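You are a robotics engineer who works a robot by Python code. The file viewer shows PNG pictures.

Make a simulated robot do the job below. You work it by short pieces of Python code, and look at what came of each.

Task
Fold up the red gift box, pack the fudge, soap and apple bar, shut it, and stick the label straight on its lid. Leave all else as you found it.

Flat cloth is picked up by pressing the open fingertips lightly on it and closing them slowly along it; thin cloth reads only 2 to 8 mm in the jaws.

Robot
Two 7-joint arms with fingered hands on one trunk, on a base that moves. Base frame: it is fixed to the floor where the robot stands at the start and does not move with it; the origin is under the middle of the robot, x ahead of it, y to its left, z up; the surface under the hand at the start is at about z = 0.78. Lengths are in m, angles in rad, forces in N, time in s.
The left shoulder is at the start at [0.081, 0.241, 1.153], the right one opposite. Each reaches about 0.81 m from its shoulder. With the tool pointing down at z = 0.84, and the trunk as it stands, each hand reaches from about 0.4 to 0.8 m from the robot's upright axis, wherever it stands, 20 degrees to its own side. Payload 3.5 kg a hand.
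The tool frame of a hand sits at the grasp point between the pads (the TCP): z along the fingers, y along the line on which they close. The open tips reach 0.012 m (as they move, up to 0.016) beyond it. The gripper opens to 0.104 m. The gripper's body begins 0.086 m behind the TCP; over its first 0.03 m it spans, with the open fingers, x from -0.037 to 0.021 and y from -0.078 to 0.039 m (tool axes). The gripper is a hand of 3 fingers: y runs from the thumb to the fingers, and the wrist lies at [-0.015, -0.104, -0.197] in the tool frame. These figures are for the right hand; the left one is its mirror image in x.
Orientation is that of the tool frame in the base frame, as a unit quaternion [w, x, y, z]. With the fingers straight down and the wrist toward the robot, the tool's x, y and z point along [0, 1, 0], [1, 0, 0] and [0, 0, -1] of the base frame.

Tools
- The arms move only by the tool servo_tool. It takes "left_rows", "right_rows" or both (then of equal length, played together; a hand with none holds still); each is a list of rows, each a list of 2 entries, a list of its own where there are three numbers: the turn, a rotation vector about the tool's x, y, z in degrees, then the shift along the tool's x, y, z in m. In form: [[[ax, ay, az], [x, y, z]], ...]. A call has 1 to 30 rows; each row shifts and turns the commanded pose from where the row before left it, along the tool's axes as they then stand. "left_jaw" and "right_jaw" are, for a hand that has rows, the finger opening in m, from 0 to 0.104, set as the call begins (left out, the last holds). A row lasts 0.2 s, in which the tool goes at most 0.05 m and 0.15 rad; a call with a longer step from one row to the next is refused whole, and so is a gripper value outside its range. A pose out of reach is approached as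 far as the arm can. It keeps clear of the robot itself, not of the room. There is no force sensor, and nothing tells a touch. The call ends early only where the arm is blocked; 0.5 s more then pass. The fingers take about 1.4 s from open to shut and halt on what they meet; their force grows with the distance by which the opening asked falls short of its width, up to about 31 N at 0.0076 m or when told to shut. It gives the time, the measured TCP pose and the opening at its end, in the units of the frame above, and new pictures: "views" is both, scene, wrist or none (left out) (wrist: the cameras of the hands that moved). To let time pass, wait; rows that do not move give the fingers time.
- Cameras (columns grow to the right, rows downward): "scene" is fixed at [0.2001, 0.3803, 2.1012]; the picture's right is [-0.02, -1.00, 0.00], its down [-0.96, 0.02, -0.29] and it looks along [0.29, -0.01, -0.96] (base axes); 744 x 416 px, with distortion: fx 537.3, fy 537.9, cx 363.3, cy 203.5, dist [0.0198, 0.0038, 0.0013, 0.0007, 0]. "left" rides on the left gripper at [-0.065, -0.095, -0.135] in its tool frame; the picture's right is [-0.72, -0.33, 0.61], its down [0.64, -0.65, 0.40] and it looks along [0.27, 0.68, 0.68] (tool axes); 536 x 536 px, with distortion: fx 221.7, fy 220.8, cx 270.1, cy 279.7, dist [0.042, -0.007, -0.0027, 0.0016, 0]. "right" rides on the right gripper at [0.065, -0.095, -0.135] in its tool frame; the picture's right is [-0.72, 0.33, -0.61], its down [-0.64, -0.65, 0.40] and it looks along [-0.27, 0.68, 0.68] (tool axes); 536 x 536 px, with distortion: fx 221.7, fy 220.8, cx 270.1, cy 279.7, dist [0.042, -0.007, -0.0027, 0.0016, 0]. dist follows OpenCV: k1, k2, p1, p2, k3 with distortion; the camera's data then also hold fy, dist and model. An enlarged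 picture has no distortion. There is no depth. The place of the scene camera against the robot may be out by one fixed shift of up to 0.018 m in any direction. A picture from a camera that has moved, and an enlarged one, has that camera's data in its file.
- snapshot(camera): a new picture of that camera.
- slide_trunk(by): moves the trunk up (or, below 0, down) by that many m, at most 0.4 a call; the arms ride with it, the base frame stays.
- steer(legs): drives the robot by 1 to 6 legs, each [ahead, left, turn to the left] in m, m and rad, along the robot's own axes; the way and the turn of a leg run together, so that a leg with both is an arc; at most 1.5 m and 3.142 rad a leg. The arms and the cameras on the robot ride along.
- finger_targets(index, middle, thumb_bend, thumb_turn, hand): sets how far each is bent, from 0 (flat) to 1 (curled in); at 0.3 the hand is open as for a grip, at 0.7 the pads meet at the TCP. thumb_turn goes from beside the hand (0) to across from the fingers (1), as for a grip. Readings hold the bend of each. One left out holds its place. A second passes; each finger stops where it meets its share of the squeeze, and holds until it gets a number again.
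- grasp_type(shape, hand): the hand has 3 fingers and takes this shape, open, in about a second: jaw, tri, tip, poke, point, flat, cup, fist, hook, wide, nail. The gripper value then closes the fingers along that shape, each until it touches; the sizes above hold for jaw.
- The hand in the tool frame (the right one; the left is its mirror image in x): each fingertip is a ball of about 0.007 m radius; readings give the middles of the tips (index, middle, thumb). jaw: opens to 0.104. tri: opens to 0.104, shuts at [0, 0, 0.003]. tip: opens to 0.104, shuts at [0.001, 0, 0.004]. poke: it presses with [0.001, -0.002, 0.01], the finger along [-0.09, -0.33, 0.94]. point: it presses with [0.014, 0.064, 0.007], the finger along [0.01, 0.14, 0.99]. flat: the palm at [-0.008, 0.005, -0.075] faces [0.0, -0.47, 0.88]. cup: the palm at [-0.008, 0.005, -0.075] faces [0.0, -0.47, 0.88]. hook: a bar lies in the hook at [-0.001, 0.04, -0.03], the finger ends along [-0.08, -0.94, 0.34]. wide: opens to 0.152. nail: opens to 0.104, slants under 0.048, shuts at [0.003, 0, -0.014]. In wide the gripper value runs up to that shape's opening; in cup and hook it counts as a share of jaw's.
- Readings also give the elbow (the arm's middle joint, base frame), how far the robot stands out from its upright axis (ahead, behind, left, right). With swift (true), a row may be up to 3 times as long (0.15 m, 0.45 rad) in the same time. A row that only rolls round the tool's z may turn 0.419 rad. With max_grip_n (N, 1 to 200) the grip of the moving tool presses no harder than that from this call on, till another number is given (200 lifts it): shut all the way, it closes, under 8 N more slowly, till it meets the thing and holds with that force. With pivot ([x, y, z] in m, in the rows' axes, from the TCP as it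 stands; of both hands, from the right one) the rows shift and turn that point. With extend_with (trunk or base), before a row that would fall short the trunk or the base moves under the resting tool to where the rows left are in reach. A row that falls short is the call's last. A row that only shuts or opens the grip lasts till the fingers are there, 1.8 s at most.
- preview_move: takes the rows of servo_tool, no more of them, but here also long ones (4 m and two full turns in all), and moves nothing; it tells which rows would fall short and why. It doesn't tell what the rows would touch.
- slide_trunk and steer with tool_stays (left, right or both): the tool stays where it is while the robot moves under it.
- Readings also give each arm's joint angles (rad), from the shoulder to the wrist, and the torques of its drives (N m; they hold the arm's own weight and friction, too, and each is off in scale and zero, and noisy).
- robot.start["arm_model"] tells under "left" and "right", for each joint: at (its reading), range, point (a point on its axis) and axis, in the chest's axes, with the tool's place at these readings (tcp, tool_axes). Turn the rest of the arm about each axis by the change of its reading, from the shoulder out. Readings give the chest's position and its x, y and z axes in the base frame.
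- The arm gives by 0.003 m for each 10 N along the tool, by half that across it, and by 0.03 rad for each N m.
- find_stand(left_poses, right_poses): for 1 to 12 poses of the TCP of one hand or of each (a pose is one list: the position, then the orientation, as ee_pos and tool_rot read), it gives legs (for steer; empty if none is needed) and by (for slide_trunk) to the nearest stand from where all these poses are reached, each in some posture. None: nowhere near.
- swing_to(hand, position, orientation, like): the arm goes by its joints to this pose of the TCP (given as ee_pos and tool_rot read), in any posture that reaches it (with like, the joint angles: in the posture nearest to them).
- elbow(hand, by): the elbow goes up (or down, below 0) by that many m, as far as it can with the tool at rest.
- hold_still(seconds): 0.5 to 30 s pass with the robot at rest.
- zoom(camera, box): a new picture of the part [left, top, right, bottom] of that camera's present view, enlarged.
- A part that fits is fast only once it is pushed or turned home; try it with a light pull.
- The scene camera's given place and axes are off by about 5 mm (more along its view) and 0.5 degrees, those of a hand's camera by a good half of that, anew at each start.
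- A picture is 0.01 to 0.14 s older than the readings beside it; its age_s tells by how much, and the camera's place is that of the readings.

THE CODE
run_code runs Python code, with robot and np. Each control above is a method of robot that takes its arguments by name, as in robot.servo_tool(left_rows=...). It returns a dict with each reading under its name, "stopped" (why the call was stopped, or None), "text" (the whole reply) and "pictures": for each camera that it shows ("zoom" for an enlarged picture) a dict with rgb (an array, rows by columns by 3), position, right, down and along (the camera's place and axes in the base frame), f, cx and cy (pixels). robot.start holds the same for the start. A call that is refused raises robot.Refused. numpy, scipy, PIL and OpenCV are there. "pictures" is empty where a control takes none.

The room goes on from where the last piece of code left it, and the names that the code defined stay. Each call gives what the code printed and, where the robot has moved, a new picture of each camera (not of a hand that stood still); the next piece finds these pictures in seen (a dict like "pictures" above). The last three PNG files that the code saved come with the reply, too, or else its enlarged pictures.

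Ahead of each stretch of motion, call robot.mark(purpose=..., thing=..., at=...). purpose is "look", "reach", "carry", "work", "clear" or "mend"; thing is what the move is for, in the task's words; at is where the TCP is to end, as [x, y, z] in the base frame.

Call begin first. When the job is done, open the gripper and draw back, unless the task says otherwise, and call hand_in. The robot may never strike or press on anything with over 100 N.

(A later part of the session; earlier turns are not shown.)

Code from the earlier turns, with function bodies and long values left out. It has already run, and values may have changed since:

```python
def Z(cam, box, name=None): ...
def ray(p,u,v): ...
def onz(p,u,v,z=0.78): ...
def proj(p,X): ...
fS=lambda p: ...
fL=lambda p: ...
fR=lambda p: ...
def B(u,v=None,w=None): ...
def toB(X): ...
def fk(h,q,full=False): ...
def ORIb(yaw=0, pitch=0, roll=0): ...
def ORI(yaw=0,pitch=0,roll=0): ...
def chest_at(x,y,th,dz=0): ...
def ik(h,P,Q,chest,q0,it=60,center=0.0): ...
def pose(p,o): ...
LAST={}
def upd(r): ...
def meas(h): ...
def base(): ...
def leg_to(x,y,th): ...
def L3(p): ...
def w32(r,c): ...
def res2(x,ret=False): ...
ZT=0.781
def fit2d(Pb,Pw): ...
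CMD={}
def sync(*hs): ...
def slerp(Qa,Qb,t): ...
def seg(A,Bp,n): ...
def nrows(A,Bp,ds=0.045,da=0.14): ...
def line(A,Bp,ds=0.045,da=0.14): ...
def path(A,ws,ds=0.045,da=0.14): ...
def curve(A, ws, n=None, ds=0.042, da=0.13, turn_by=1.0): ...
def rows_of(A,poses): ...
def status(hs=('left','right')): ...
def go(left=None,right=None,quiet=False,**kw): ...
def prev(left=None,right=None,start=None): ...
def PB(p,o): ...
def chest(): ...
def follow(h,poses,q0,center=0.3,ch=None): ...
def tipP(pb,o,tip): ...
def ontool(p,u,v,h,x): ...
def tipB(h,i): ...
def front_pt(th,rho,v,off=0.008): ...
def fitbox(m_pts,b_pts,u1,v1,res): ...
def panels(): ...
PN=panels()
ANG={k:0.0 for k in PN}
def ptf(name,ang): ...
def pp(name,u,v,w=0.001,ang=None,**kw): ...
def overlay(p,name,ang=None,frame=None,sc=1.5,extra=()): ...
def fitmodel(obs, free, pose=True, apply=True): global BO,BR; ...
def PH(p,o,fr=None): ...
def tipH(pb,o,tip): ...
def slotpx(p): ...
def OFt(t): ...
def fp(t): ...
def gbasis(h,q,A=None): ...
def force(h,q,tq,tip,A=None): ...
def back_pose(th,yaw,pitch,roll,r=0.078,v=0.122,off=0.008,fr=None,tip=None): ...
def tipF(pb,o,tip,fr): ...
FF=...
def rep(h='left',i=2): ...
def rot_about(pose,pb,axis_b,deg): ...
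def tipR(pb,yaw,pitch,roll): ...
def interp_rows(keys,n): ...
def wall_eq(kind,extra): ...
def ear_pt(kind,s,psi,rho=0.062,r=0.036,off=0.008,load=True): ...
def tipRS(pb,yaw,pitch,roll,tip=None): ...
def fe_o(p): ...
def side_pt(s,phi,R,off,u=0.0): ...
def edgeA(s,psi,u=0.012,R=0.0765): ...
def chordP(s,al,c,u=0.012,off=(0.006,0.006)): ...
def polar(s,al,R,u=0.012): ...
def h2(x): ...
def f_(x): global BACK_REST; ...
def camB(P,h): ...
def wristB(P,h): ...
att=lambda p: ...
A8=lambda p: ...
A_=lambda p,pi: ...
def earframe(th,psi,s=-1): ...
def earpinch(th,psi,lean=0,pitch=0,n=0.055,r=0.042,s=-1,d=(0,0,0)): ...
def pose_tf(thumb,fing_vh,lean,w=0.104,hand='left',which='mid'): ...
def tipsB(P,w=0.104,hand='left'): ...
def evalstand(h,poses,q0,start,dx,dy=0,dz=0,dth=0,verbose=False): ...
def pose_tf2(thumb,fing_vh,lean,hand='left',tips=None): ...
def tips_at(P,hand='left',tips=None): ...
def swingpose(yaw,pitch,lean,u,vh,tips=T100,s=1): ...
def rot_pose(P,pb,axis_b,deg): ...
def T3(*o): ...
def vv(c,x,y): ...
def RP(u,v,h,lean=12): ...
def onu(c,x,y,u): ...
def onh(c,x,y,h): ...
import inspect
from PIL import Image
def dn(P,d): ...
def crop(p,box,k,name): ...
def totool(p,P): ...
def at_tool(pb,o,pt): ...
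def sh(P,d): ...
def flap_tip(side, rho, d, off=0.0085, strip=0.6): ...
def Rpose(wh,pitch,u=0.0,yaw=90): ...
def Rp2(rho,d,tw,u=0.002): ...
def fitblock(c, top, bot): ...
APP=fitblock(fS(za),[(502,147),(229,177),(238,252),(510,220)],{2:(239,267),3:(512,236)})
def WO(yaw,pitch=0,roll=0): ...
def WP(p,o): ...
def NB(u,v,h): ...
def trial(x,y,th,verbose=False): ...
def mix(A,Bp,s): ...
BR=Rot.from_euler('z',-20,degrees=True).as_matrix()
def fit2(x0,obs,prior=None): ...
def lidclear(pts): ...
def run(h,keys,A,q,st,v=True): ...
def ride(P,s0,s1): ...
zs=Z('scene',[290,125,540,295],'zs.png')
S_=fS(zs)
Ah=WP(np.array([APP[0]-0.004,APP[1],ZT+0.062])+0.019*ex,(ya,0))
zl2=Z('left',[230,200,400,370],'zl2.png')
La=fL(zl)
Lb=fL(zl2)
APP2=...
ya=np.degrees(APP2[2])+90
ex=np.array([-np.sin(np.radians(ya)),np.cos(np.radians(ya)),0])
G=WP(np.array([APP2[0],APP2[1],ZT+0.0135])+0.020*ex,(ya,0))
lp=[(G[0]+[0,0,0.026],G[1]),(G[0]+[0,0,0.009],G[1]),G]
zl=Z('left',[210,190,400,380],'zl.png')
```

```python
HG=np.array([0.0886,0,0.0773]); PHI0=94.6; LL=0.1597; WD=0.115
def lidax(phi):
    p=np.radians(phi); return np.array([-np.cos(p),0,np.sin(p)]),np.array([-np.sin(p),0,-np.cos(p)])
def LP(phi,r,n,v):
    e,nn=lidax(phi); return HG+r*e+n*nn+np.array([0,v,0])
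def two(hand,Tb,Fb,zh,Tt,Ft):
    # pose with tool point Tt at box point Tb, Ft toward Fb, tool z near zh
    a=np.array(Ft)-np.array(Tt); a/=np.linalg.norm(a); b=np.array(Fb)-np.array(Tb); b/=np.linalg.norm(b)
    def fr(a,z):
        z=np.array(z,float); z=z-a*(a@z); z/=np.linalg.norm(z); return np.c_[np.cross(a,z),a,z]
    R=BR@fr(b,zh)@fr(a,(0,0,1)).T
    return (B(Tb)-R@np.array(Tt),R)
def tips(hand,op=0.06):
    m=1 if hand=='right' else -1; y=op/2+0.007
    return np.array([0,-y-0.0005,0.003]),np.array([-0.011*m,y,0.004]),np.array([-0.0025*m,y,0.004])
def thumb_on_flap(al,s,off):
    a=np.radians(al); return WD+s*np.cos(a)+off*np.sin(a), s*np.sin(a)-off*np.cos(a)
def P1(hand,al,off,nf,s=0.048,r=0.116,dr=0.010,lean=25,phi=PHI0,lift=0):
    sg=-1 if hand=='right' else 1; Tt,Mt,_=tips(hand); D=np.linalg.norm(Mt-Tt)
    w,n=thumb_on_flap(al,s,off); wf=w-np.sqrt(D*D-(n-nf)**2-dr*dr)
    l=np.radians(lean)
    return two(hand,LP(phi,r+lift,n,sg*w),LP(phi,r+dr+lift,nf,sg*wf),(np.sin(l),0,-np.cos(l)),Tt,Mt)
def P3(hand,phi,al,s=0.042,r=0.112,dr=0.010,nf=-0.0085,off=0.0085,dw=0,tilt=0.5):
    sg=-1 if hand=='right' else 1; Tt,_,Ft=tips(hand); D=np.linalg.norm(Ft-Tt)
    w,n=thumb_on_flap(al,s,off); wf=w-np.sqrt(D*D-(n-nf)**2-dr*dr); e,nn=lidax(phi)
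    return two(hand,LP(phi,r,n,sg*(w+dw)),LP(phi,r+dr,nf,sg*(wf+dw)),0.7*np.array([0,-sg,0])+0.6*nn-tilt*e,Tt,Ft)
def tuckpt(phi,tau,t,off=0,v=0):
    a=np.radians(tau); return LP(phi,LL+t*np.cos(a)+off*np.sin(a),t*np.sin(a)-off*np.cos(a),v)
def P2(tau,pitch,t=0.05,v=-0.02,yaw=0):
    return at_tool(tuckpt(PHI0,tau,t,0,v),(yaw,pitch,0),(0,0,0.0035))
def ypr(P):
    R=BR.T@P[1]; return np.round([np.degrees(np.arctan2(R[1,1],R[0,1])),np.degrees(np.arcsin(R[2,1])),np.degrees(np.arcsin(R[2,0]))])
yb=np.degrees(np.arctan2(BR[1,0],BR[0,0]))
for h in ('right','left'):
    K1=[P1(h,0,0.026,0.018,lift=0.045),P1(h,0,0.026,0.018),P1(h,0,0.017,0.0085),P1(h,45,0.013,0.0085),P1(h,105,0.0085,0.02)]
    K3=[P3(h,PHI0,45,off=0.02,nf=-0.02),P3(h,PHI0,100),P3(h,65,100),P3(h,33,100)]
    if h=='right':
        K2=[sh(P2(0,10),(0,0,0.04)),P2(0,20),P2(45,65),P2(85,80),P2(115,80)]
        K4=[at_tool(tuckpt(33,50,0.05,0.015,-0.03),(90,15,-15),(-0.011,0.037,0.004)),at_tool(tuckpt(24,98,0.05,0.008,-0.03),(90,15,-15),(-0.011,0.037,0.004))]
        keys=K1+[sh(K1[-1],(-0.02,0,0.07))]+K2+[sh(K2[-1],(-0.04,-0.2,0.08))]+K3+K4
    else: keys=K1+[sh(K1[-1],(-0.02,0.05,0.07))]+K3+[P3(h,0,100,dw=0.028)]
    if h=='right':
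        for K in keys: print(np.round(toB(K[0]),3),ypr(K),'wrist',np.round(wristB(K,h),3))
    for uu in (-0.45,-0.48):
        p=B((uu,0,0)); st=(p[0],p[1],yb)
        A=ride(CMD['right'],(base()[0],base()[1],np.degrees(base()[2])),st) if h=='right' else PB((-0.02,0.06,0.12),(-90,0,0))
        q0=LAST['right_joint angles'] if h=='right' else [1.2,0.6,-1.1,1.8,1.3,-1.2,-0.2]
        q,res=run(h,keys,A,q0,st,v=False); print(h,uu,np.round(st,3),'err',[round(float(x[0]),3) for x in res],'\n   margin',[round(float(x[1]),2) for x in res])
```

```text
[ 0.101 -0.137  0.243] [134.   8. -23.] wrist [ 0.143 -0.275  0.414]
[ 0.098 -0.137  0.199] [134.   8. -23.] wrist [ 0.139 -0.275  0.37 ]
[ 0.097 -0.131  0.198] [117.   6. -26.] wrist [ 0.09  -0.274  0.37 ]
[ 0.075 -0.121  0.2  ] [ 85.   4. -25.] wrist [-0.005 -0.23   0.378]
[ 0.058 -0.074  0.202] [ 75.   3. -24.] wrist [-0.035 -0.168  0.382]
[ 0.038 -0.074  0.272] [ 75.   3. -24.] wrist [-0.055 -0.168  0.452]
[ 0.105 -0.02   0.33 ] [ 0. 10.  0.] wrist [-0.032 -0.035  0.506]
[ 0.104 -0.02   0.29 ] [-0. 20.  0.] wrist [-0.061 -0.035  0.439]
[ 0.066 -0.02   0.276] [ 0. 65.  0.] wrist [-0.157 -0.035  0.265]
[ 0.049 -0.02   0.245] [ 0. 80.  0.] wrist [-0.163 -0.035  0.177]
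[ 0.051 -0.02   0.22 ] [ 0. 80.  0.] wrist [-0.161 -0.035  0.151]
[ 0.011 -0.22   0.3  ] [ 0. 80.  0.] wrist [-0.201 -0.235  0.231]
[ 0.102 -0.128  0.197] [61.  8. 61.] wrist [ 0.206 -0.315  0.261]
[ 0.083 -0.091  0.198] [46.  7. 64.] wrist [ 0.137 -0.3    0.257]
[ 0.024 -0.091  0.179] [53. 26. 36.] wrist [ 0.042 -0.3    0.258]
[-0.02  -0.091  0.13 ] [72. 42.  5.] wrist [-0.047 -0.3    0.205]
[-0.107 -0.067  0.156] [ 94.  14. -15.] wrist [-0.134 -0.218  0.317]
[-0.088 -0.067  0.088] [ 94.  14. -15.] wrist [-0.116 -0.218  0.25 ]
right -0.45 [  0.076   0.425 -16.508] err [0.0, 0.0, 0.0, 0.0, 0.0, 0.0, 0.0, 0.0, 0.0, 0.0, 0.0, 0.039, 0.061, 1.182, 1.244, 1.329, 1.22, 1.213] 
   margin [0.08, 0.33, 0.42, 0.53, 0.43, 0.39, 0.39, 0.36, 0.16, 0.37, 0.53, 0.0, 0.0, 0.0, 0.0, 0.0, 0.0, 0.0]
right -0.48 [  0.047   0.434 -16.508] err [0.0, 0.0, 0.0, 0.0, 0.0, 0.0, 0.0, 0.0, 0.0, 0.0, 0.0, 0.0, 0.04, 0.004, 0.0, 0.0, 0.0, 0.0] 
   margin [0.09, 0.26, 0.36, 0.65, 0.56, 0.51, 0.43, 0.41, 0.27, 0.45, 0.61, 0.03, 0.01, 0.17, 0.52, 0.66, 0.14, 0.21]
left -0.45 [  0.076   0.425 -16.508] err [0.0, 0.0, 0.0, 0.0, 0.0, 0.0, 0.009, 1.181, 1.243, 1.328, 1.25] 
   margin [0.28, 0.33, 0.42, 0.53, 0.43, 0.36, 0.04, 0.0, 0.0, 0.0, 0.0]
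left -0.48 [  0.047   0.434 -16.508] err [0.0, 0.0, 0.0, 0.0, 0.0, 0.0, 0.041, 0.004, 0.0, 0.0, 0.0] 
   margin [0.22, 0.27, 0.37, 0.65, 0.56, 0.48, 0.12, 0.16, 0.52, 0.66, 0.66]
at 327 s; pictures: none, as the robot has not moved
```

```python
def P3(hand,phi,al,s=0.042,r=0.112,dr=0.010,nf=-0.0085,off=0.0085,dw=0,lift=0):
    sg=-1 if hand=='right' else 1; Tt,_,Ft=tips(hand); D=np.linalg.norm(Ft-Tt)
    w,n=thumb_on_flap(al,s,off); wf=w-np.sqrt(D*D-(n-nf)**2-dr*dr)
    return two(hand,LP(phi,r+lift,n,sg*(w+dw)),LP(phi,r+dr+lift,nf,sg*(wf+dw)),np.array([-0.2,-sg*0.55,-0.8]),Tt,Ft)
for h in ('right','left'):
    K3=[P3(h,PHI0,45,off=0.02,nf=-0.02,dw=0.03,lift=0.04),P3(h,PHI0,45,off=0.02,nf=-0.02),P3(h,PHI0,100),P3(h,65,100),P3(h,33,100)]
    if h=='right':
        for K in K3: print(np.round(toB(K[0]),3),ypr(K),'wrist',np.round(wristB(K,h),3))
    for uu in (-0.47,-0.49):
        p=B((uu,0,0)); st=(p[0],p[1],yb)
        A=P1(h,105,0.0085,0.02); q0=[1.4,0.8,-1.2,1.6,1.4,-1.1,-0.3]
        q,res=run(h,[A,sh(A,(-0.02,0,0.07))]+K3,A,q0,st,v=False); print(h,uu,np.round(st,3),'err',[round(float(x[0]),3) for x in res],'\n   margin',[round(float(x[1]),2) for x in res])
```

```text
[ 0.104 -0.157  0.237] [62.  7. 28.] wrist [ 0.139 -0.316  0.39 ]
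[ 0.101 -0.127  0.197] [62.  7. 28.] wrist [ 0.136 -0.286  0.351]
[ 0.081 -0.09   0.199] [47.  6. 33.] wrist [ 0.086 -0.259  0.344]
[ 0.023 -0.091  0.179] [53. 26. 26.] wrist [ 0.012 -0.289  0.281]
[-0.019 -0.092  0.13 ] [72. 42. 16.] wrist [ 0.001 -0.305  0.192]
right -0.47 [  0.057   0.431 -16.508] err [0.0, 0.0, 0.0, 0.0, 0.0, 0.0, 0.0] 
   margin [0.51, 0.47, 0.43, 0.46, 0.62, 0.76, 0.72]
right -0.49 [  0.038   0.437 -16.508] err [0.0, 0.0, 0.0, 0.0, 0.0, 0.0, 0.0] 
   margin [0.6, 0.55, 0.38, 0.42, 0.59, 0.78, 0.69]
left -0.47 [  0.057   0.431 -16.508] err [0.0, 0.0, 0.0, 0.0, 0.0, 0.0, 0.0] 
   margin [0.52, 0.47, 0.43, 0.47, 0.63, 0.75, 0.73]
left -0.49 [  0.038   0.437 -16.508] err [0.0, 0.0, 0.0, 0.0, 0.0, 0.0, 0.0] 
   margin [0.6, 0.55, 0.39, 0.42, 0.59, 0.78, 0.7]
at 327 s; pictures: none, as the robot has not moved
```

```python
Lp=WP((0.75,0.655,0.885),(-12,0))
lp=[(G[0]+[0,0,0.012],G[1])]
lp+=curve(lp[-1],[WP((G[0][0]-0.035,G[0][1]+0.03,0.858),(3,0)),Lp],ds=0.044)
print(len(lp),robot.preview_move(left_rows=rows_of(CMD['left'],lp))['text'][:60])
robot.mark(purpose='carry',thing='apple bar',at=list(map(float,B((0.029,0.010,0.016)))))
r=go(left=lp)
p=B((-0.48,0,0)); leg=leg_to(p[0],p[1],np.radians(yb)); print(leg)
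r=robot.steer(legs=[leg],tool_stays='left'); upd(r); sync('left','right'); print(r['stopped'],base(),np.round(CMD['left'][0],3),LAST['left_elbow']); status()
zl=Z('left',[210,190,400,380],'zl.png')
```

```text
7 every row is in reach
left fingertips at the last pose, as n
left B [0.13   0.4081 0.1035] err [-0.0009 -0.0036 -0.0005] rot 0.1 grip 0.033 jaw q [0.876, 1.974, -1.244, 2.107, 0.819, -0.682, 1.365] tq [1.79, 8.1, 5.29, -1.52, -0.34, 0.06, 0.01]
[0.026644736311274644, -0.11784594332970598, 0.5618791010346535]
None [ 0.0458  0.4354 -0.288 ] [0.748 0.651 0.884] [0.411, 0.8318, 1.0675]
left B [0.13   0.4077 0.1028] err [0. 0. 0.] rot 0.0 grip 0.033 jaw q [1.117, 1.026, -0.909, 1.497, 0.962, -1.073, 0.492] tq [10.84, 5.34, 5.87, 1.58, -0.17, 0.62, 0.02]
right B [-0.1212 -0.2424  0.1771] err [0. 0. 0.] rot 0.0 grip 0.0653 jaw q [1.403, 1.541, -1.225, 2.506, 1.466, -0.948, 0.18] tq [5.12, 3.04, 4.92, 0.39, 0.0, 0.54, -0.01]
at 334 s; pictures: scene, right, left, zl.png
```

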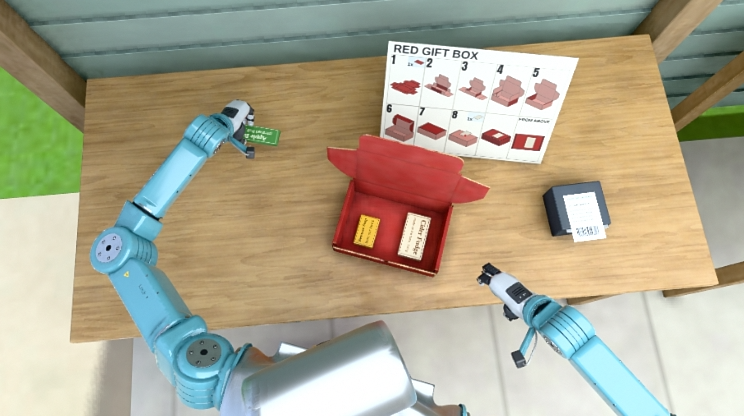

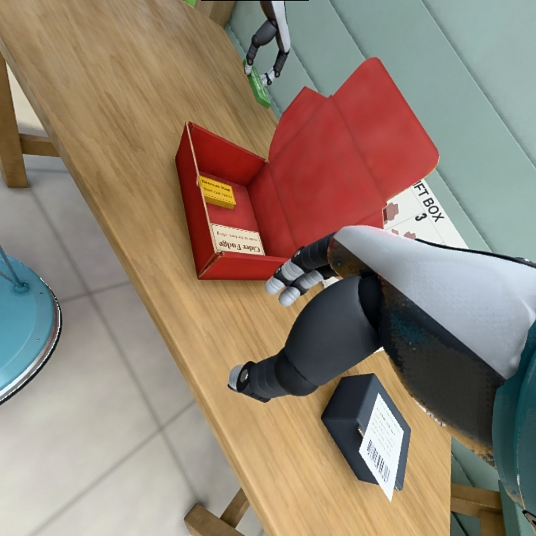

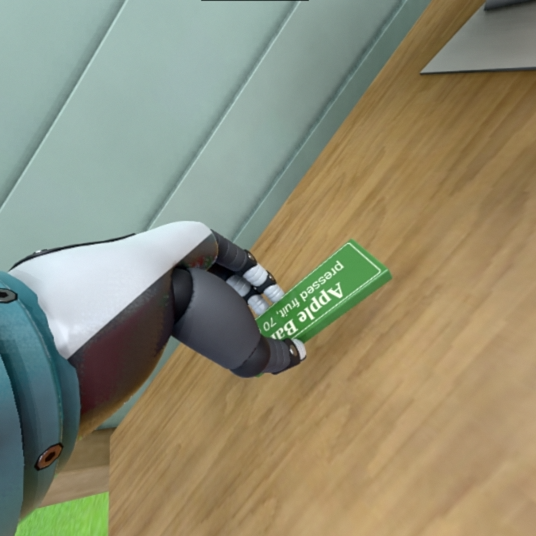

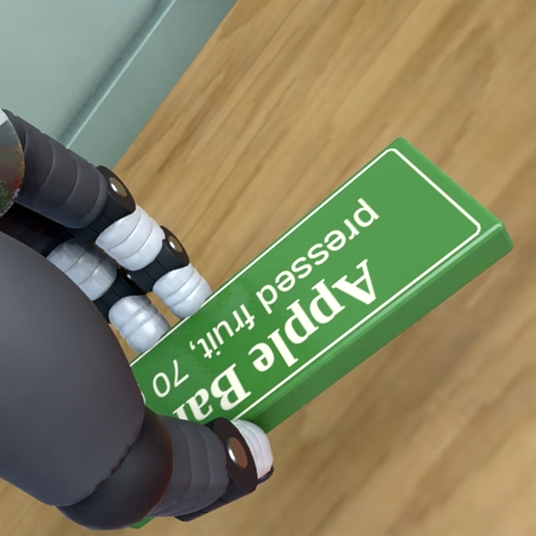

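```python
L_=fL(zl); Pm=meas('left')
def ontoolz(c,x,y,P,z):
    d=np.ravel(ray(c,x,y)); 
    if d.size==6: d=d[3:]
    o=totool(c['position'],P); d=P[1].T@d; return o+d*(z-o[2])/d[2]
cs=[ontoolz(L_,x,y,Pm,0.0135-0.013) for x,y in [(399,138),(501,226)]]; print(np.round(cs,4))
ex_=np.mean(cs,0)[0]+0.062; ey_=np.mean(cs,0)[1]; print('centre in tool',round(ex_,4),round(ey_,4))
tu,tv=0.029,0.0125
Pl=PB((tu,tv,0.0155),(-90,0,0))
lp=curve(CMD['left'],[PB((0.03,0.33,0.125),(-35,0,0)),PB((-0.005,0.2,0.13),(-72,0,0)),PB((0.012,0.07,0.125),(-88,0,0)),PB((0.026,0.016,0.098),(-90,0,0)),PB((tu,tv,0.05),(-90,0,0))],ds=0.044)
print(len(lp),robot.preview_move(left_rows=rows_of(CMD['left'],lp+[Pl]))['text'][:60])
r=go(left=lp)
zl=Z('left',[200,150,420,370],'zl.png'); zr=Z('right',[170,130,330,290],'zr.png')
```

```text
[[-0.0802  0.0141  0.0005]
 [-0.0812 -0.0235  0.0005]]
centre in tool -0.0187 -0.0047
16 every row is in reach
left fingertips at the last pose, as n
left B [0.0274 0.0115 0.0492] err [-0.0016 -0.001  -0.0008] rot 0.3 grip 0.0328 jaw q [1.182, 0.367, -1.141, 1.429, 1.433, -1.168, -0.716] tq [12.81, -0.03, 5.0, 2.54, 0.36, 0.43, 0.08]
at 338 s; pictures: scene, left, zl.png, zr.png
```

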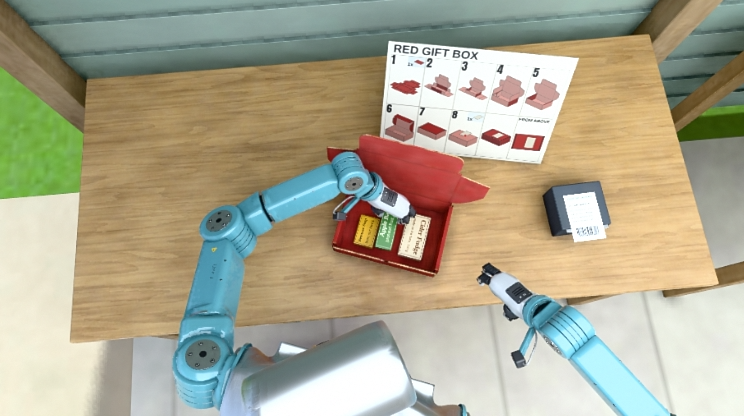

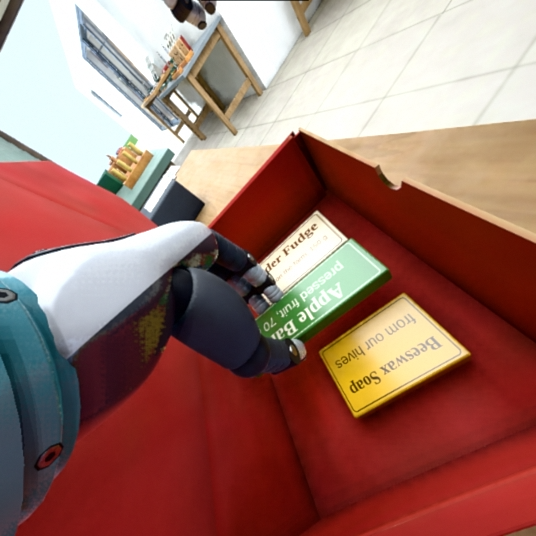

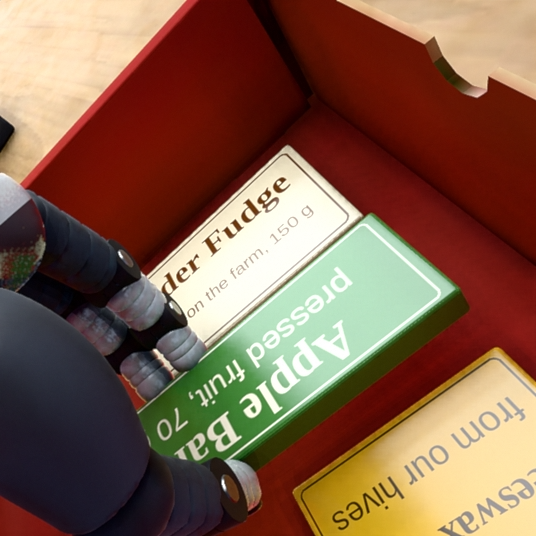

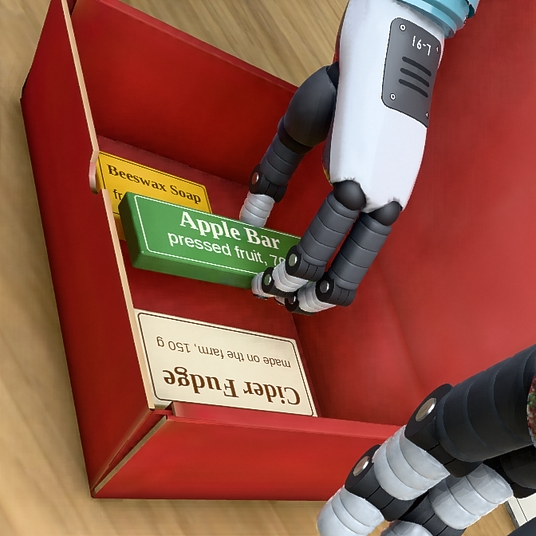

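```python
L_=fL(zl)
sb=[toB(onz(L_,x,y,ZT+0.0185)) for x,y in [(292,491),(497,348)]]; print(np.round(sb,4))
Pm=meas('left'); al_=[toB(Pm[0]+Pm[1]@c) for c in cs]; print(np.round(al_,4))
dv=min(sb[0][1],sb[1][1])-0.003-al_[1][1]; dv=float(np.clip(dv,-0.006,0.002)); print(dv)
Pl=PB((tu+0.001,tv+dv,0.0155),(-90,0,0))
r=go(left=[sh(Pl,(0,0,0.016)),sh(Pl,(0,0,0.006)),Pl])
print(FF('left'))
zl=Z('left',[200,150,420,370],'zl.png'); zr=Z('right',[170,130,330,290],'zr.png')
```

```text
[[ 0.0209  0.0394  0.0185]
 [-0.0534  0.04    0.0185]]
[[-0.0528 -0.0027  0.0484]
 [-0.0539  0.0349  0.0483]]
0.0014545441840786363
left B [0.029  0.0122 0.022 ] err [-0.001  -0.0018  0.0065] rot 1.5 grip 0.0328 jaw q [1.134, 0.356, -1.141, 1.372, 1.428, -1.117, -0.792] tq [7.43, 0.42, 1.32, 0.03, -0.8, -0.02, 0.0]
[  2.1  -2.5 -14.4]
at 339 s; pictures: scene, left, zl.png, zr.png
```

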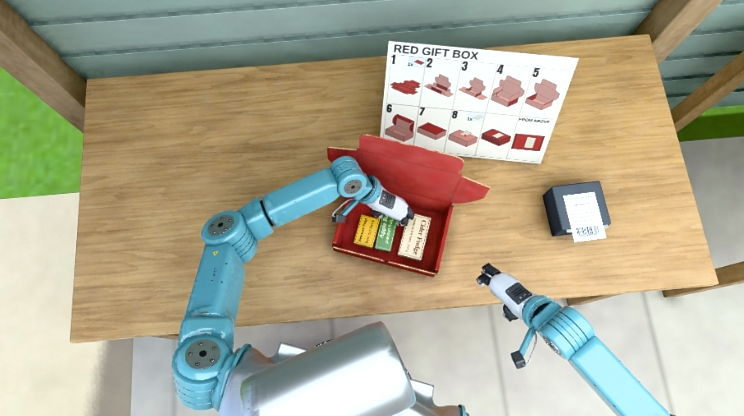

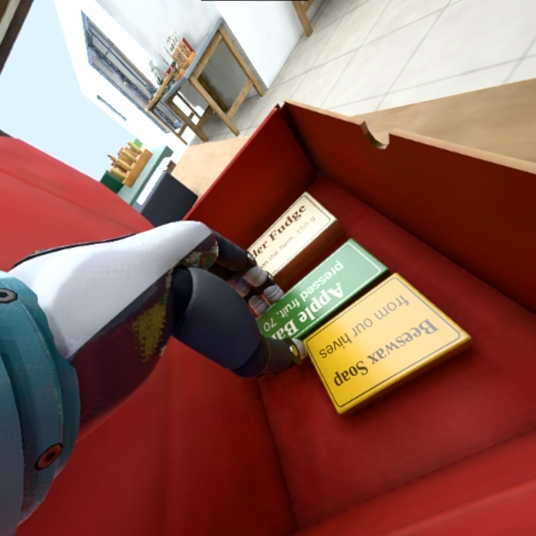

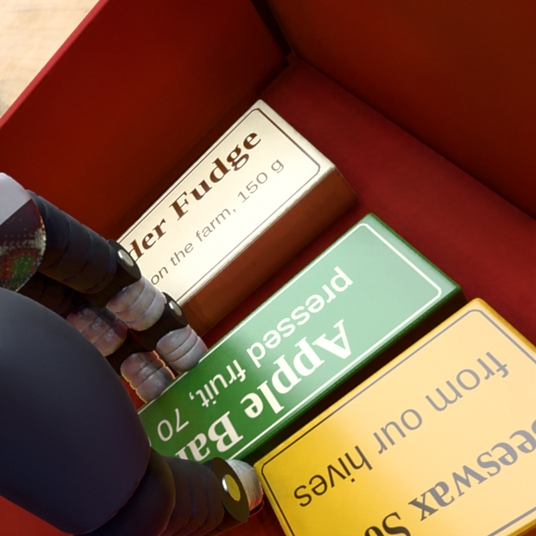

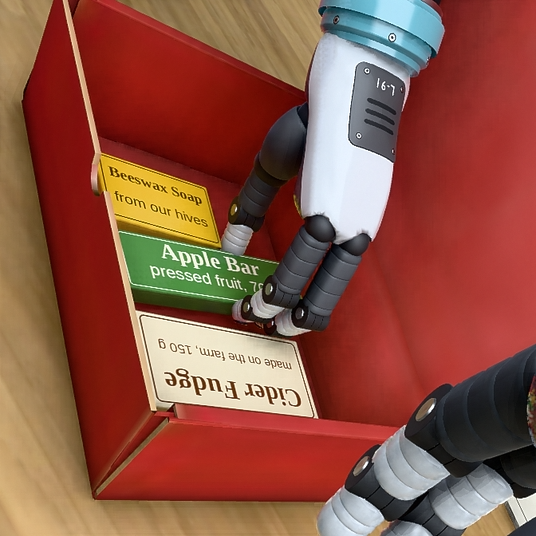

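```python
OP=0.05
def tips(hand,op=None):
    m=1 if hand=='right' else -1; y=(op or OP)/2+0.007
    return np.array([0,-y-0.0005,0.003]),np.array([-0.011*m,y,0.004]),np.array([-0.0025*m,y,0.004])
Pr=sh(Pl,(0,0.001,0.005))
robot.mark(purpose='clear',thing='apple bar',at=list(map(float,sh(Pr,(0,0,0.1))[0])))
r=go(left=[Pr,Pr],left_jaw=0.046)
HL=P1('left',0,0.024,0.020,s=0.046,lift=0.055); HR=P1('right',0,0.024,0.020,s=0.046,lift=0.055)
print(np.round(toB(HR[0]),3),ypr(HR))
lp=[sh(Pr,(0,0,0.012))]
lp+=curve(lp[-1],[PB((0.018,0.018,0.09),(-90,0,0)),PB((0.0,0.075,0.19),(-100,3,10)),PB((0.04,0.135,0.255),(-118,6,20)),HL],n=11)
rp=curve(CMD['right'],[PB((-0.05,-0.19,0.235),(92,3,-10)),PB((0.04,-0.145,0.26),(118,6,-20)),HR],n=12)
print(ypr(lp[8]),ypr(HL),ypr(rp[8]))
print(robot.preview_move(left_rows=rows_of(CMD['left'],lp),right_rows=rows_of(CMD['right'],rp))['text'][:200])
zr=Z('right',[170,130,330,290],'zr.png')
```

```text
left B [0.0292 0.0156 0.021 ] err [-0.0008  0.0006  0.0005] rot 0.8 grip 0.04 jaw q [1.136, 0.36, -1.143, 1.375, 1.422, -1.126, -0.784] tq [11.68, -1.53, 3.35, 2.01, 0.29, 0.12, 0.09]
[ 0.101 -0.142  0.254] [142.   9. -22.]
[-122.    6.   20.] [-142.    9.   22.] [118.   6. -19.]
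every row is in reach
left fingertips at the last pose, as now bent (base frame): [[0.617, 0.4, 1.033], [0.626, 0.387, 1.04], [0.673, 0.418, 1.027]]
right fingertips at the last pose, as now bent (bas
at 340 s; pictures: scene, left, zr.png
```

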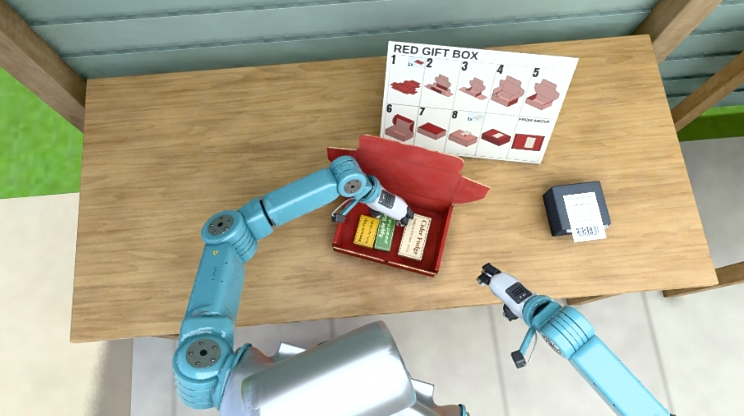

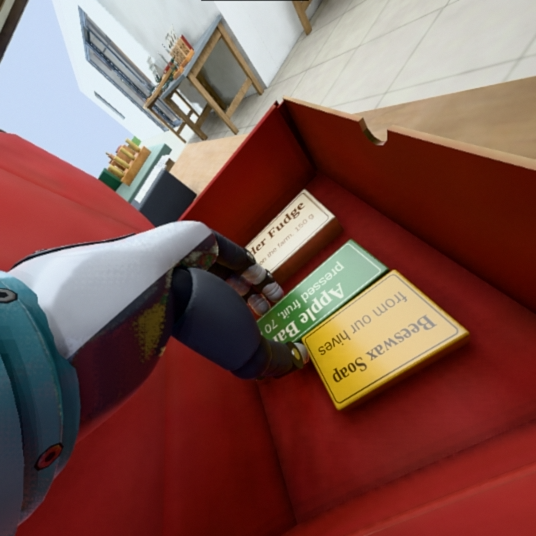

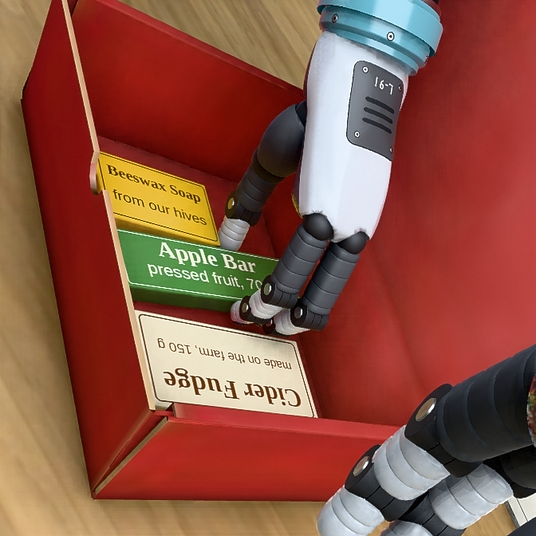

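```python
HL=P1('left',0,0.021,0.018,s=0.046,lift=0.055); HR=P1('right',0,0.021,0.018,s=0.046,lift=0.055)
lp=[Pr,sh(Pr,(0,0,0.010))]
lp+=curve(lp[-1],[PB((0.02,0.018,0.085),(-90,0,0)),PB((0.0,0.075,0.19),(-100,3,10)),PB((0.04,0.135,0.255),(-116,6,20)),HL],n=11)
rp=[CMD['right']]+curve(CMD['right'],[PB((-0.05,-0.19,0.235),(92,3,-10)),PB((0.04,-0.145,0.26),(116,6,-20)),HR],n=12)
robot.mark(purpose='reach',thing='red gift box: dust flaps',at=list(map(float,HR[0])))
r=go(left=lp,right=rp,left_jaw=OP,right_jaw=OP,max_grip_n=200)
print(LAST['left_fingertips'],LAST['right_fingertips'])
zs=Z('scene',[290,125,540,295],'zs.png')
```

```text
left B [0.0994 0.14   0.2542] err [-0.0002  0.0002  0.0006] rot 0.4 grip 0.0504 jaw q [1.559, 0.387, -0.84, 0.859, 1.908, -1.852, -1.874] tq [15.22, 0.85, 3.21, 2.3, 0.57, 0.12, 0.09]
right B [ 0.097  -0.1411  0.2534] err [-0.0026 -0.0014 -0.0002] rot 0.3 grip 0.0477 jaw q [1.627, 0.433, -1.059, 0.857, 2.093, -1.765, -1.915] tq [15.49, 0.69, 4.07, 2.55, 0.58, 0.1, 0.1]
[[-0.006, 0.0321, 0.0037], [0.0117, 0.0323, 0.0036], [0.0007, -0.0328, 0.0032]] [[0.006, 0.0317, 0.0041], [-0.0105, 0.0317, 0.0038], [0.0001, -0.0333, 0.0033]]
at 344 s; pictures: scene, right, left, zs.png
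```

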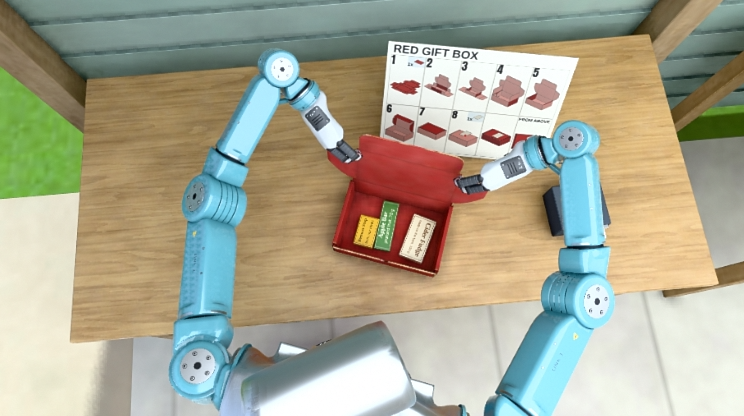

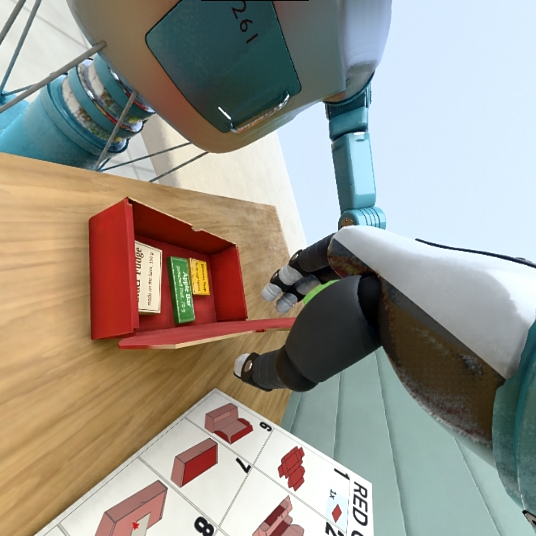

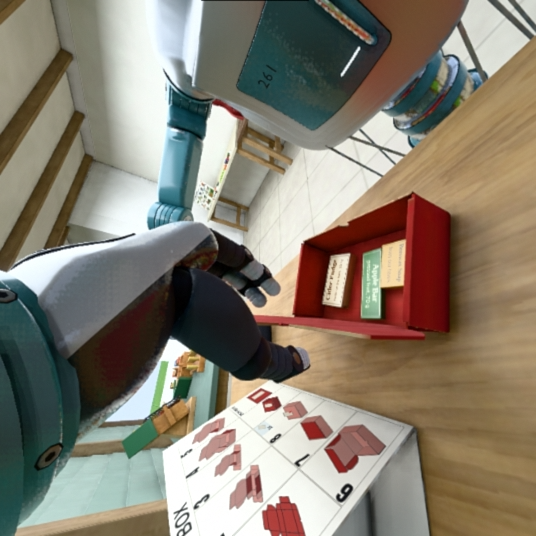

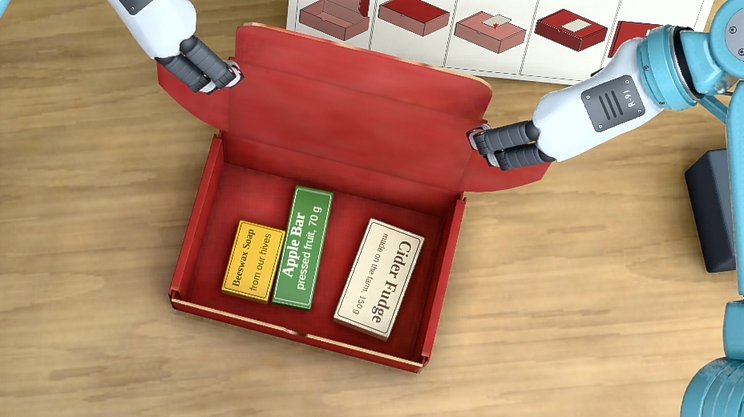

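```python
S_=fS(zs)
print('fudge',[np.round(toB(onz(S_,x,y,ZT+0.023))[:2],4).tolist() for x,y in [(371,218),(426,236),(388,338),(335,316)]])
print('apple',[np.round(toB(onz(S_,x,y,ZT+0.0155))[:2],4).tolist() for x,y in [(297,185),(334,192),(310,309),(273,301)]])
zr=Z('right',[80,190,320,430],'zr.png'); zl=Z('left',[230,180,470,420],'zl.png')
def marks(c,pts,name,sc=2):
    from PIL import ImageDraw
    im=Image.fromarray(c['rgb']).resize((c['rgb'].shape[1]*sc,c['rgb'].shape[0]*sc),Image.LANCZOS); d=ImageDraw.Draw(im)
    for p in pts:
        x,y=np.ravel(proj(c,p)); x=(x+.5)*sc; y=(y+.5)*sc; d.ellipse([x-4,y-4,x+4,y+4],outline=(0,255,255))
    im.save(name)
overlay(fR(zr),'o1.png',sc=2); overlay(fL(zl),'o2.png',sc=2)
```

```text
fudge [[0.0543, -0.0444], [0.0503, -0.1024], [-0.061, -0.089], [-0.0531, -0.0332]]
apple [[0.0711, 0.0371], [0.0736, -0.0015], [-0.0511, -0.0075], [-0.0527, 0.0303]]
at 344 s; pictures: zl.png, o1.png, o2.png
```

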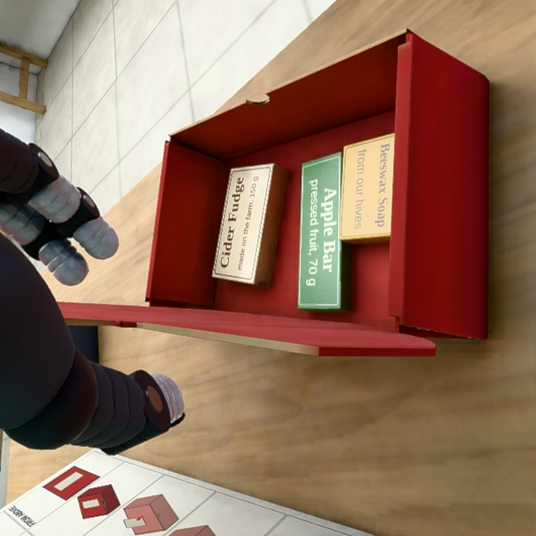

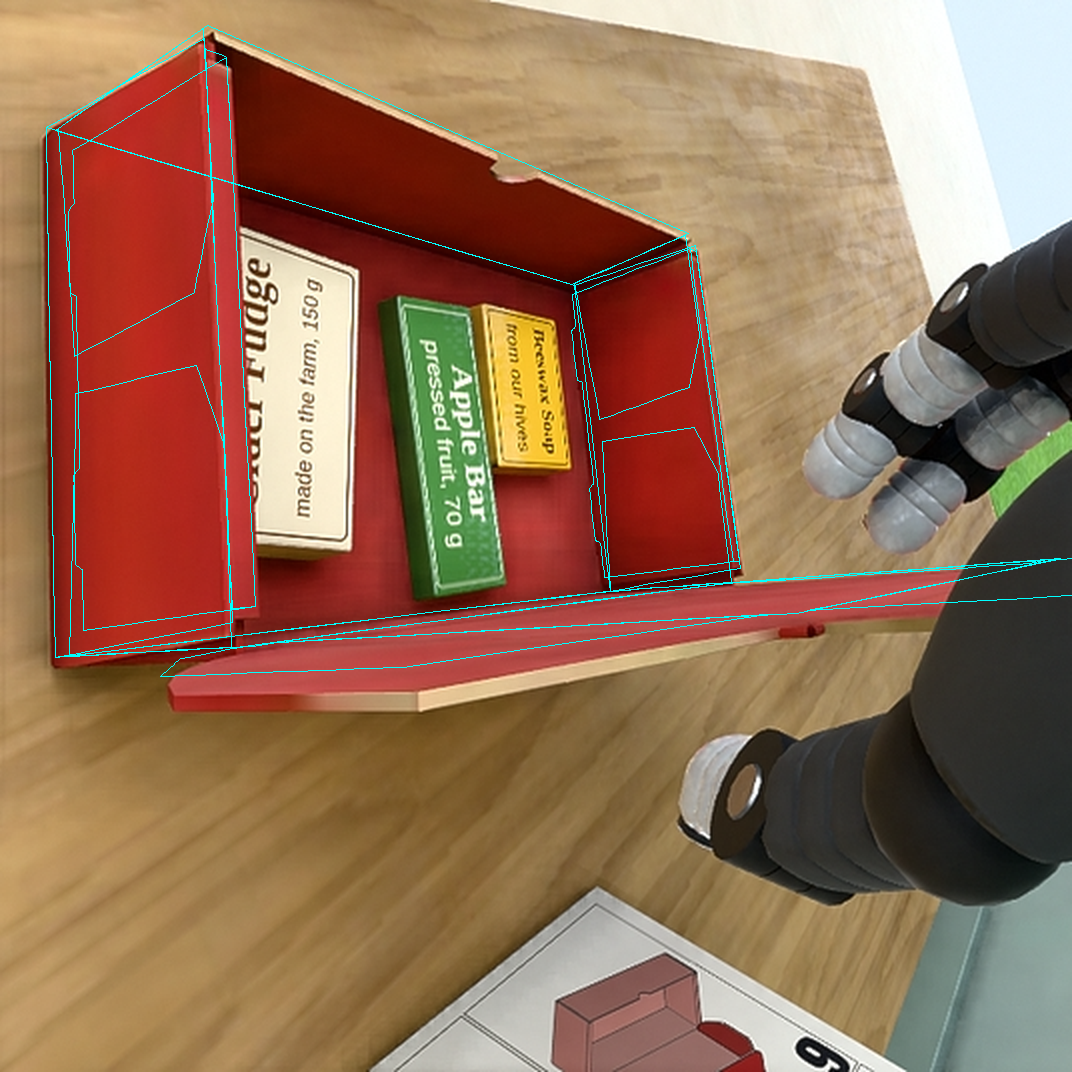

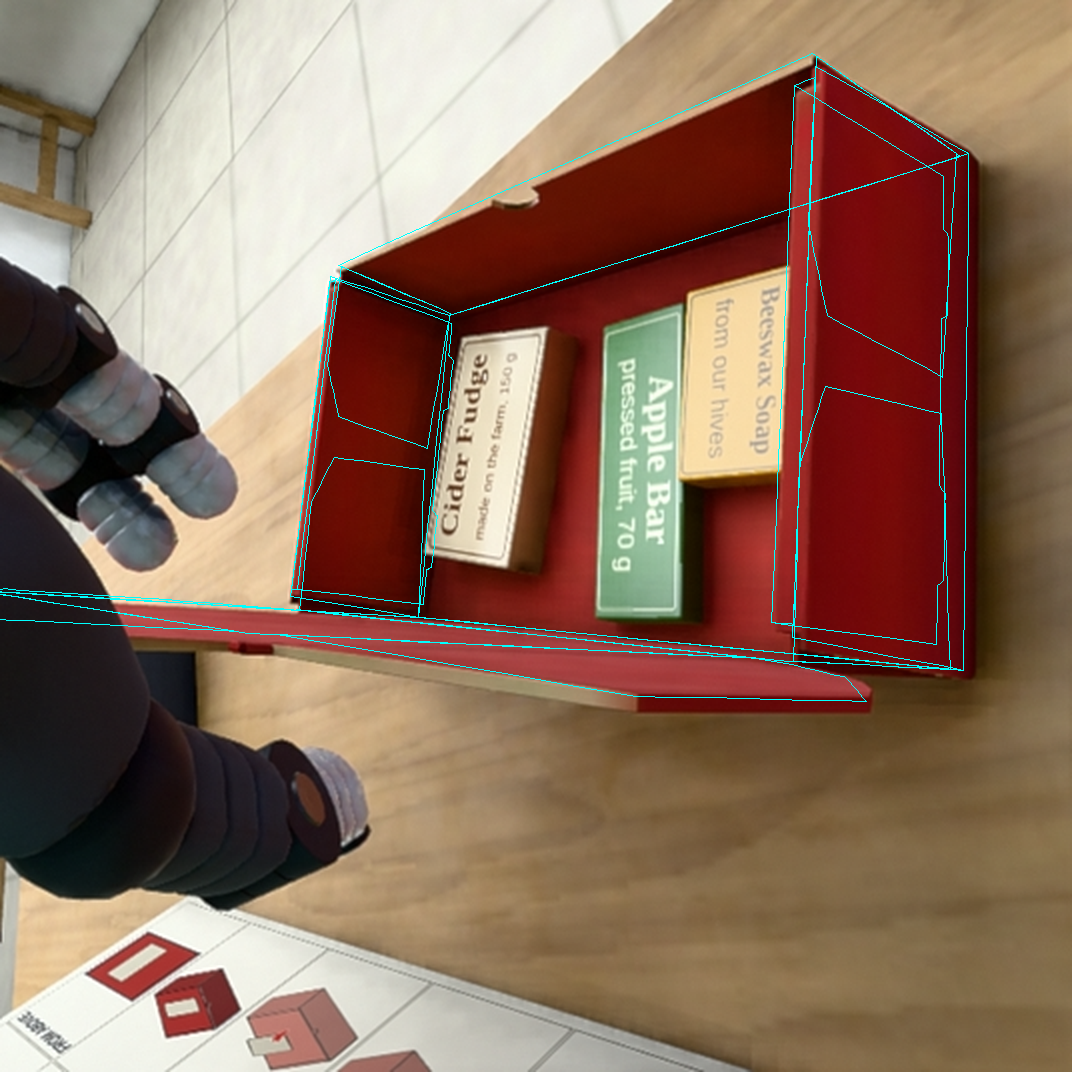

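```python
R_=fR(zr); L_=fL(zl)
def o(c,x,y,*a): return (c,x/2-0.25,y/2-0.25)+a
obs=[o(R_,418,701,'dustR',0.288,-0.1837,0),o(R_,175,695,'dustR',0.229,-0.1837,0),o(R_,783,631,'dustR',0.312,-0.115,0),o(R_,213,37,'front',-0.1595,-0.123,0),o(R_,688,241,'front',-0.1595,0.123,0),
     o(R_,57,664,'base',0.0825,-0.1262,0),o(R_,47,133,'base',-0.0825,-0.1262,0),
     o(L_,638,703,'dustL',0.288,0.1837,0),o(L_,870,703,'dustL',0.229,0.1837,0),o(L_,272,649,'dustL',0.312,0.115,0),o(L_,815,60,'front',-0.1595,0.123,0),o(L_,343,268,'front',-0.1595,-0.123,0),
     o(L_,972,675,'base',0.0825,0.1262,0),o(L_,977,160,'base',-0.0825,0.1262,0)]
fitmodel(obs,['front','back','dustL','dustR'])
PHI0=180-ANG['back']; HG=np.array([0.0825+0.0765*np.cos(np.radians(ANG['back'])),0,0.001+0.0765*np.sin(np.radians(ANG['back']))]); print(PHI0,HG)
print([np.round(toB(B(pp('lid',0.28,0,0))),4) if False else np.round(pp('lid',0.28,0,0),4), np.round(LP(PHI0,0.121,0,0),4)])
def P1(hand,al,off,nf,s=0.046,r=0.114,dr=0.010,lean=25,lift=0):
    phi=PHI0; sg=-1 if hand=='right' else 1; Tt,Mt,_=tips(hand); D=np.linalg.norm(Mt-Tt)
    w,n=thumb_on_flap(al,s,off); wf=w-np.sqrt(D*D-(n-nf)**2-dr*dr); l=np.radians(lean)
    return two(hand,LP(phi,r+lift,n,sg*w),LP(phi,r+dr+lift,nf,sg*wf),(np.sin(l),0,-np.cos(l)),Tt,Mt)
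IN={h:P1(h,-2,0.021,0.016) for h in ('left','right')}
r=go(left=seg(CMD['left'],IN['left'],3),right=seg(CMD['right'],IN['right'],3))
zr=Z('right',[130,200,350,420],'zr.png'); zl=Z('left',[190,190,410,410],'zl.png')
```

```text
shift [0.0018 0.0015] turn -0.04 {'front': 86.9, 'back': 85.2, 'dustL': -0.4, 'dustR': -1.1} res mm [1.1 1.2 2.1 0.4 1.6 0.2 0.5 0.7 0.8 1.5 0.4 2.1 0.8 0.9]
BO [0.5096 0.2984 0.781 ] heading -16.54
94.75478640686417 [0.0888 0.     0.0772]
[array([0.0999, 0.    , 0.1977]), array([0.0989, 0.    , 0.1978])]
left B [0.0967 0.1401 0.1962] err [-0.0007  0.0013 -0.0003] rot 0.1 grip 0.0504 jaw q [1.436, 0.412, -0.838, 0.906, 1.869, -1.78, -1.943] tq [15.28, 0.86, 3.62, 2.2, 0.64, -0.03, 0.09]
right B [ 0.0967 -0.1395  0.1958] err [-0.0007 -0.0007 -0.0007] rot 0.3 grip 0.0477 jaw q [1.532, 0.45, -1.1, 0.89, 2.079, -1.677, -1.981] tq [16.02, 1.11, 4.51, 2.34, 0.69, -0.01, 0.04]
at 345 s; pictures: scene, right, left, zr.png, zl.png
```

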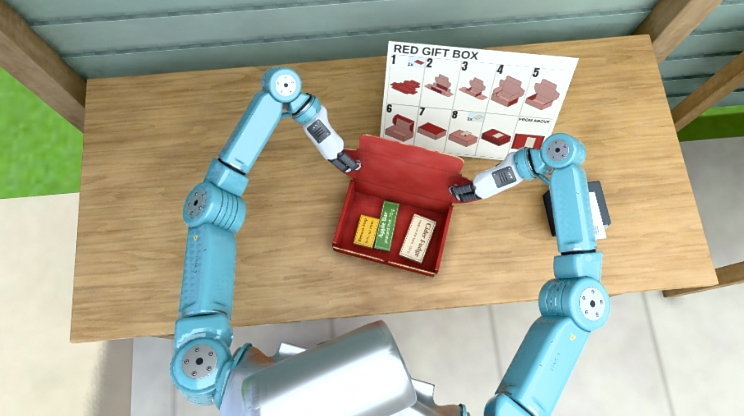

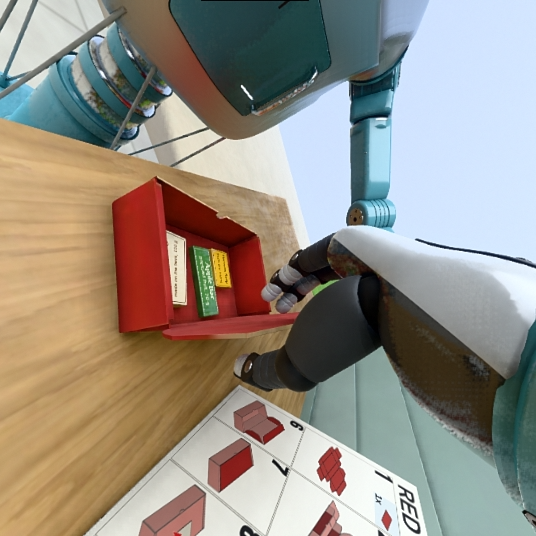

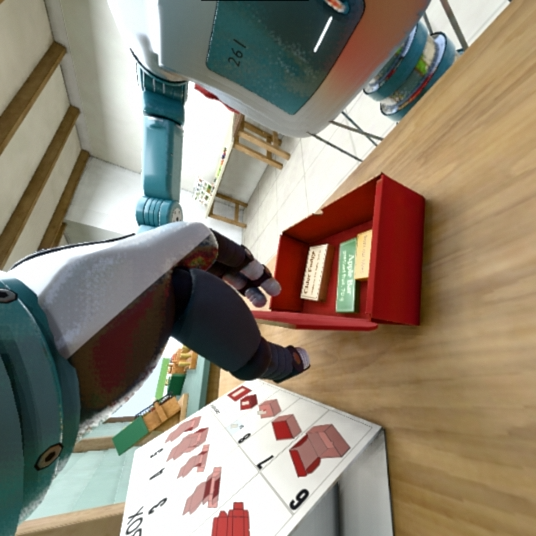

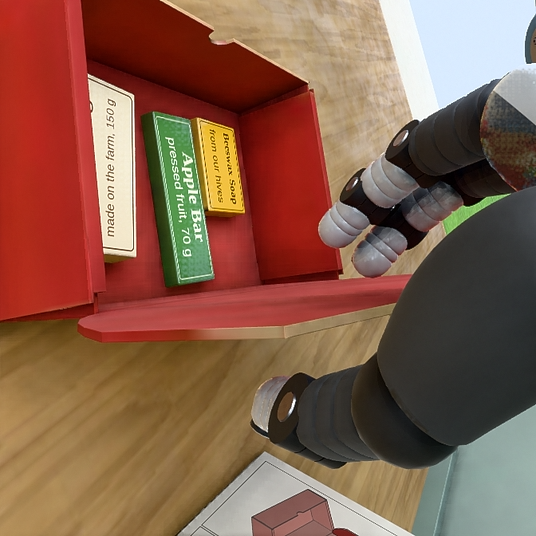

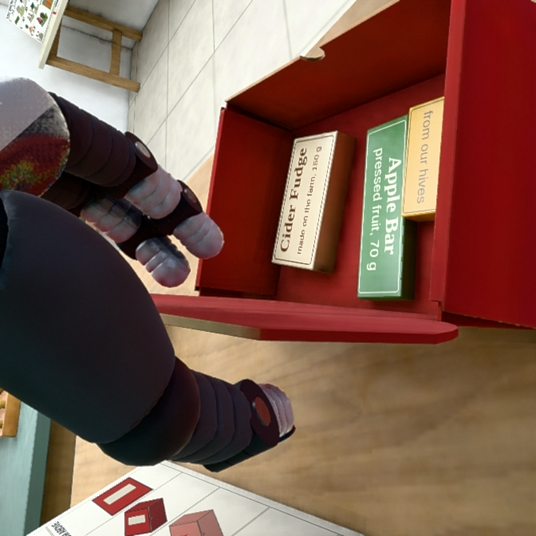

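```python
K=[(0,0.016,0.009),(8,0.013,0.0085),(20,0.013,0.0085),(33,0.012,0.0085),(46,0.011,0.0085),(60,0.010,0.009)]
paths={h:path(CMD[h],[P1(h,*k) for k in K],ds=0.02,da=0.135) for h in ('left','right')}
print([len(p) for p in paths.values()],[ypr(p)[0] for p in paths['right']])
robot.mark(purpose='work',thing='red gift box: fold the dust flaps in',at=list(map(float,P1('right',103,0.0085,0.012)[0])))
r=go(left=paths['left'],right=paths['right'])
print(FF('left'),FF('right'))
zs=Z('scene',[290,115,540,285],'zs.png')
```

```text
[12, 12] [np.float64(128.0), np.float64(121.0), np.float64(117.0), np.float64(112.0), np.float64(107.0), np.float64(103.0), np.float64(98.0), np.float64(93.0), np.float64(88.0), np.float64(83.0), np.float64(79.0), np.float64(75.0)]
left B [0.0702 0.1153 0.1986] err [-0.0005  0.0001 -0.0001] rot 0.3 grip 0.0502 jaw q [1.264, 0.731, -0.939, 1.923, 1.189, -1.159, -0.407] tq [10.94, 1.04, 5.34, 1.29, 0.21, 0.95, 0.11]
right B [ 0.0697 -0.1157  0.1995] err [-0.0009 -0.0005  0.0008] rot 0.2 grip 0.0486 jaw q [1.52, 0.805, -1.272, 1.916, 1.274, -0.962, -0.312] tq [12.7, -0.45, 6.27, 1.7, -0.1, 0.95, 0.19]
[ 1.1 -2.8 -1.5] [ 0.9  2.5 -0.2]
at 348 s; pictures: scene, right, left, zs.png
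```

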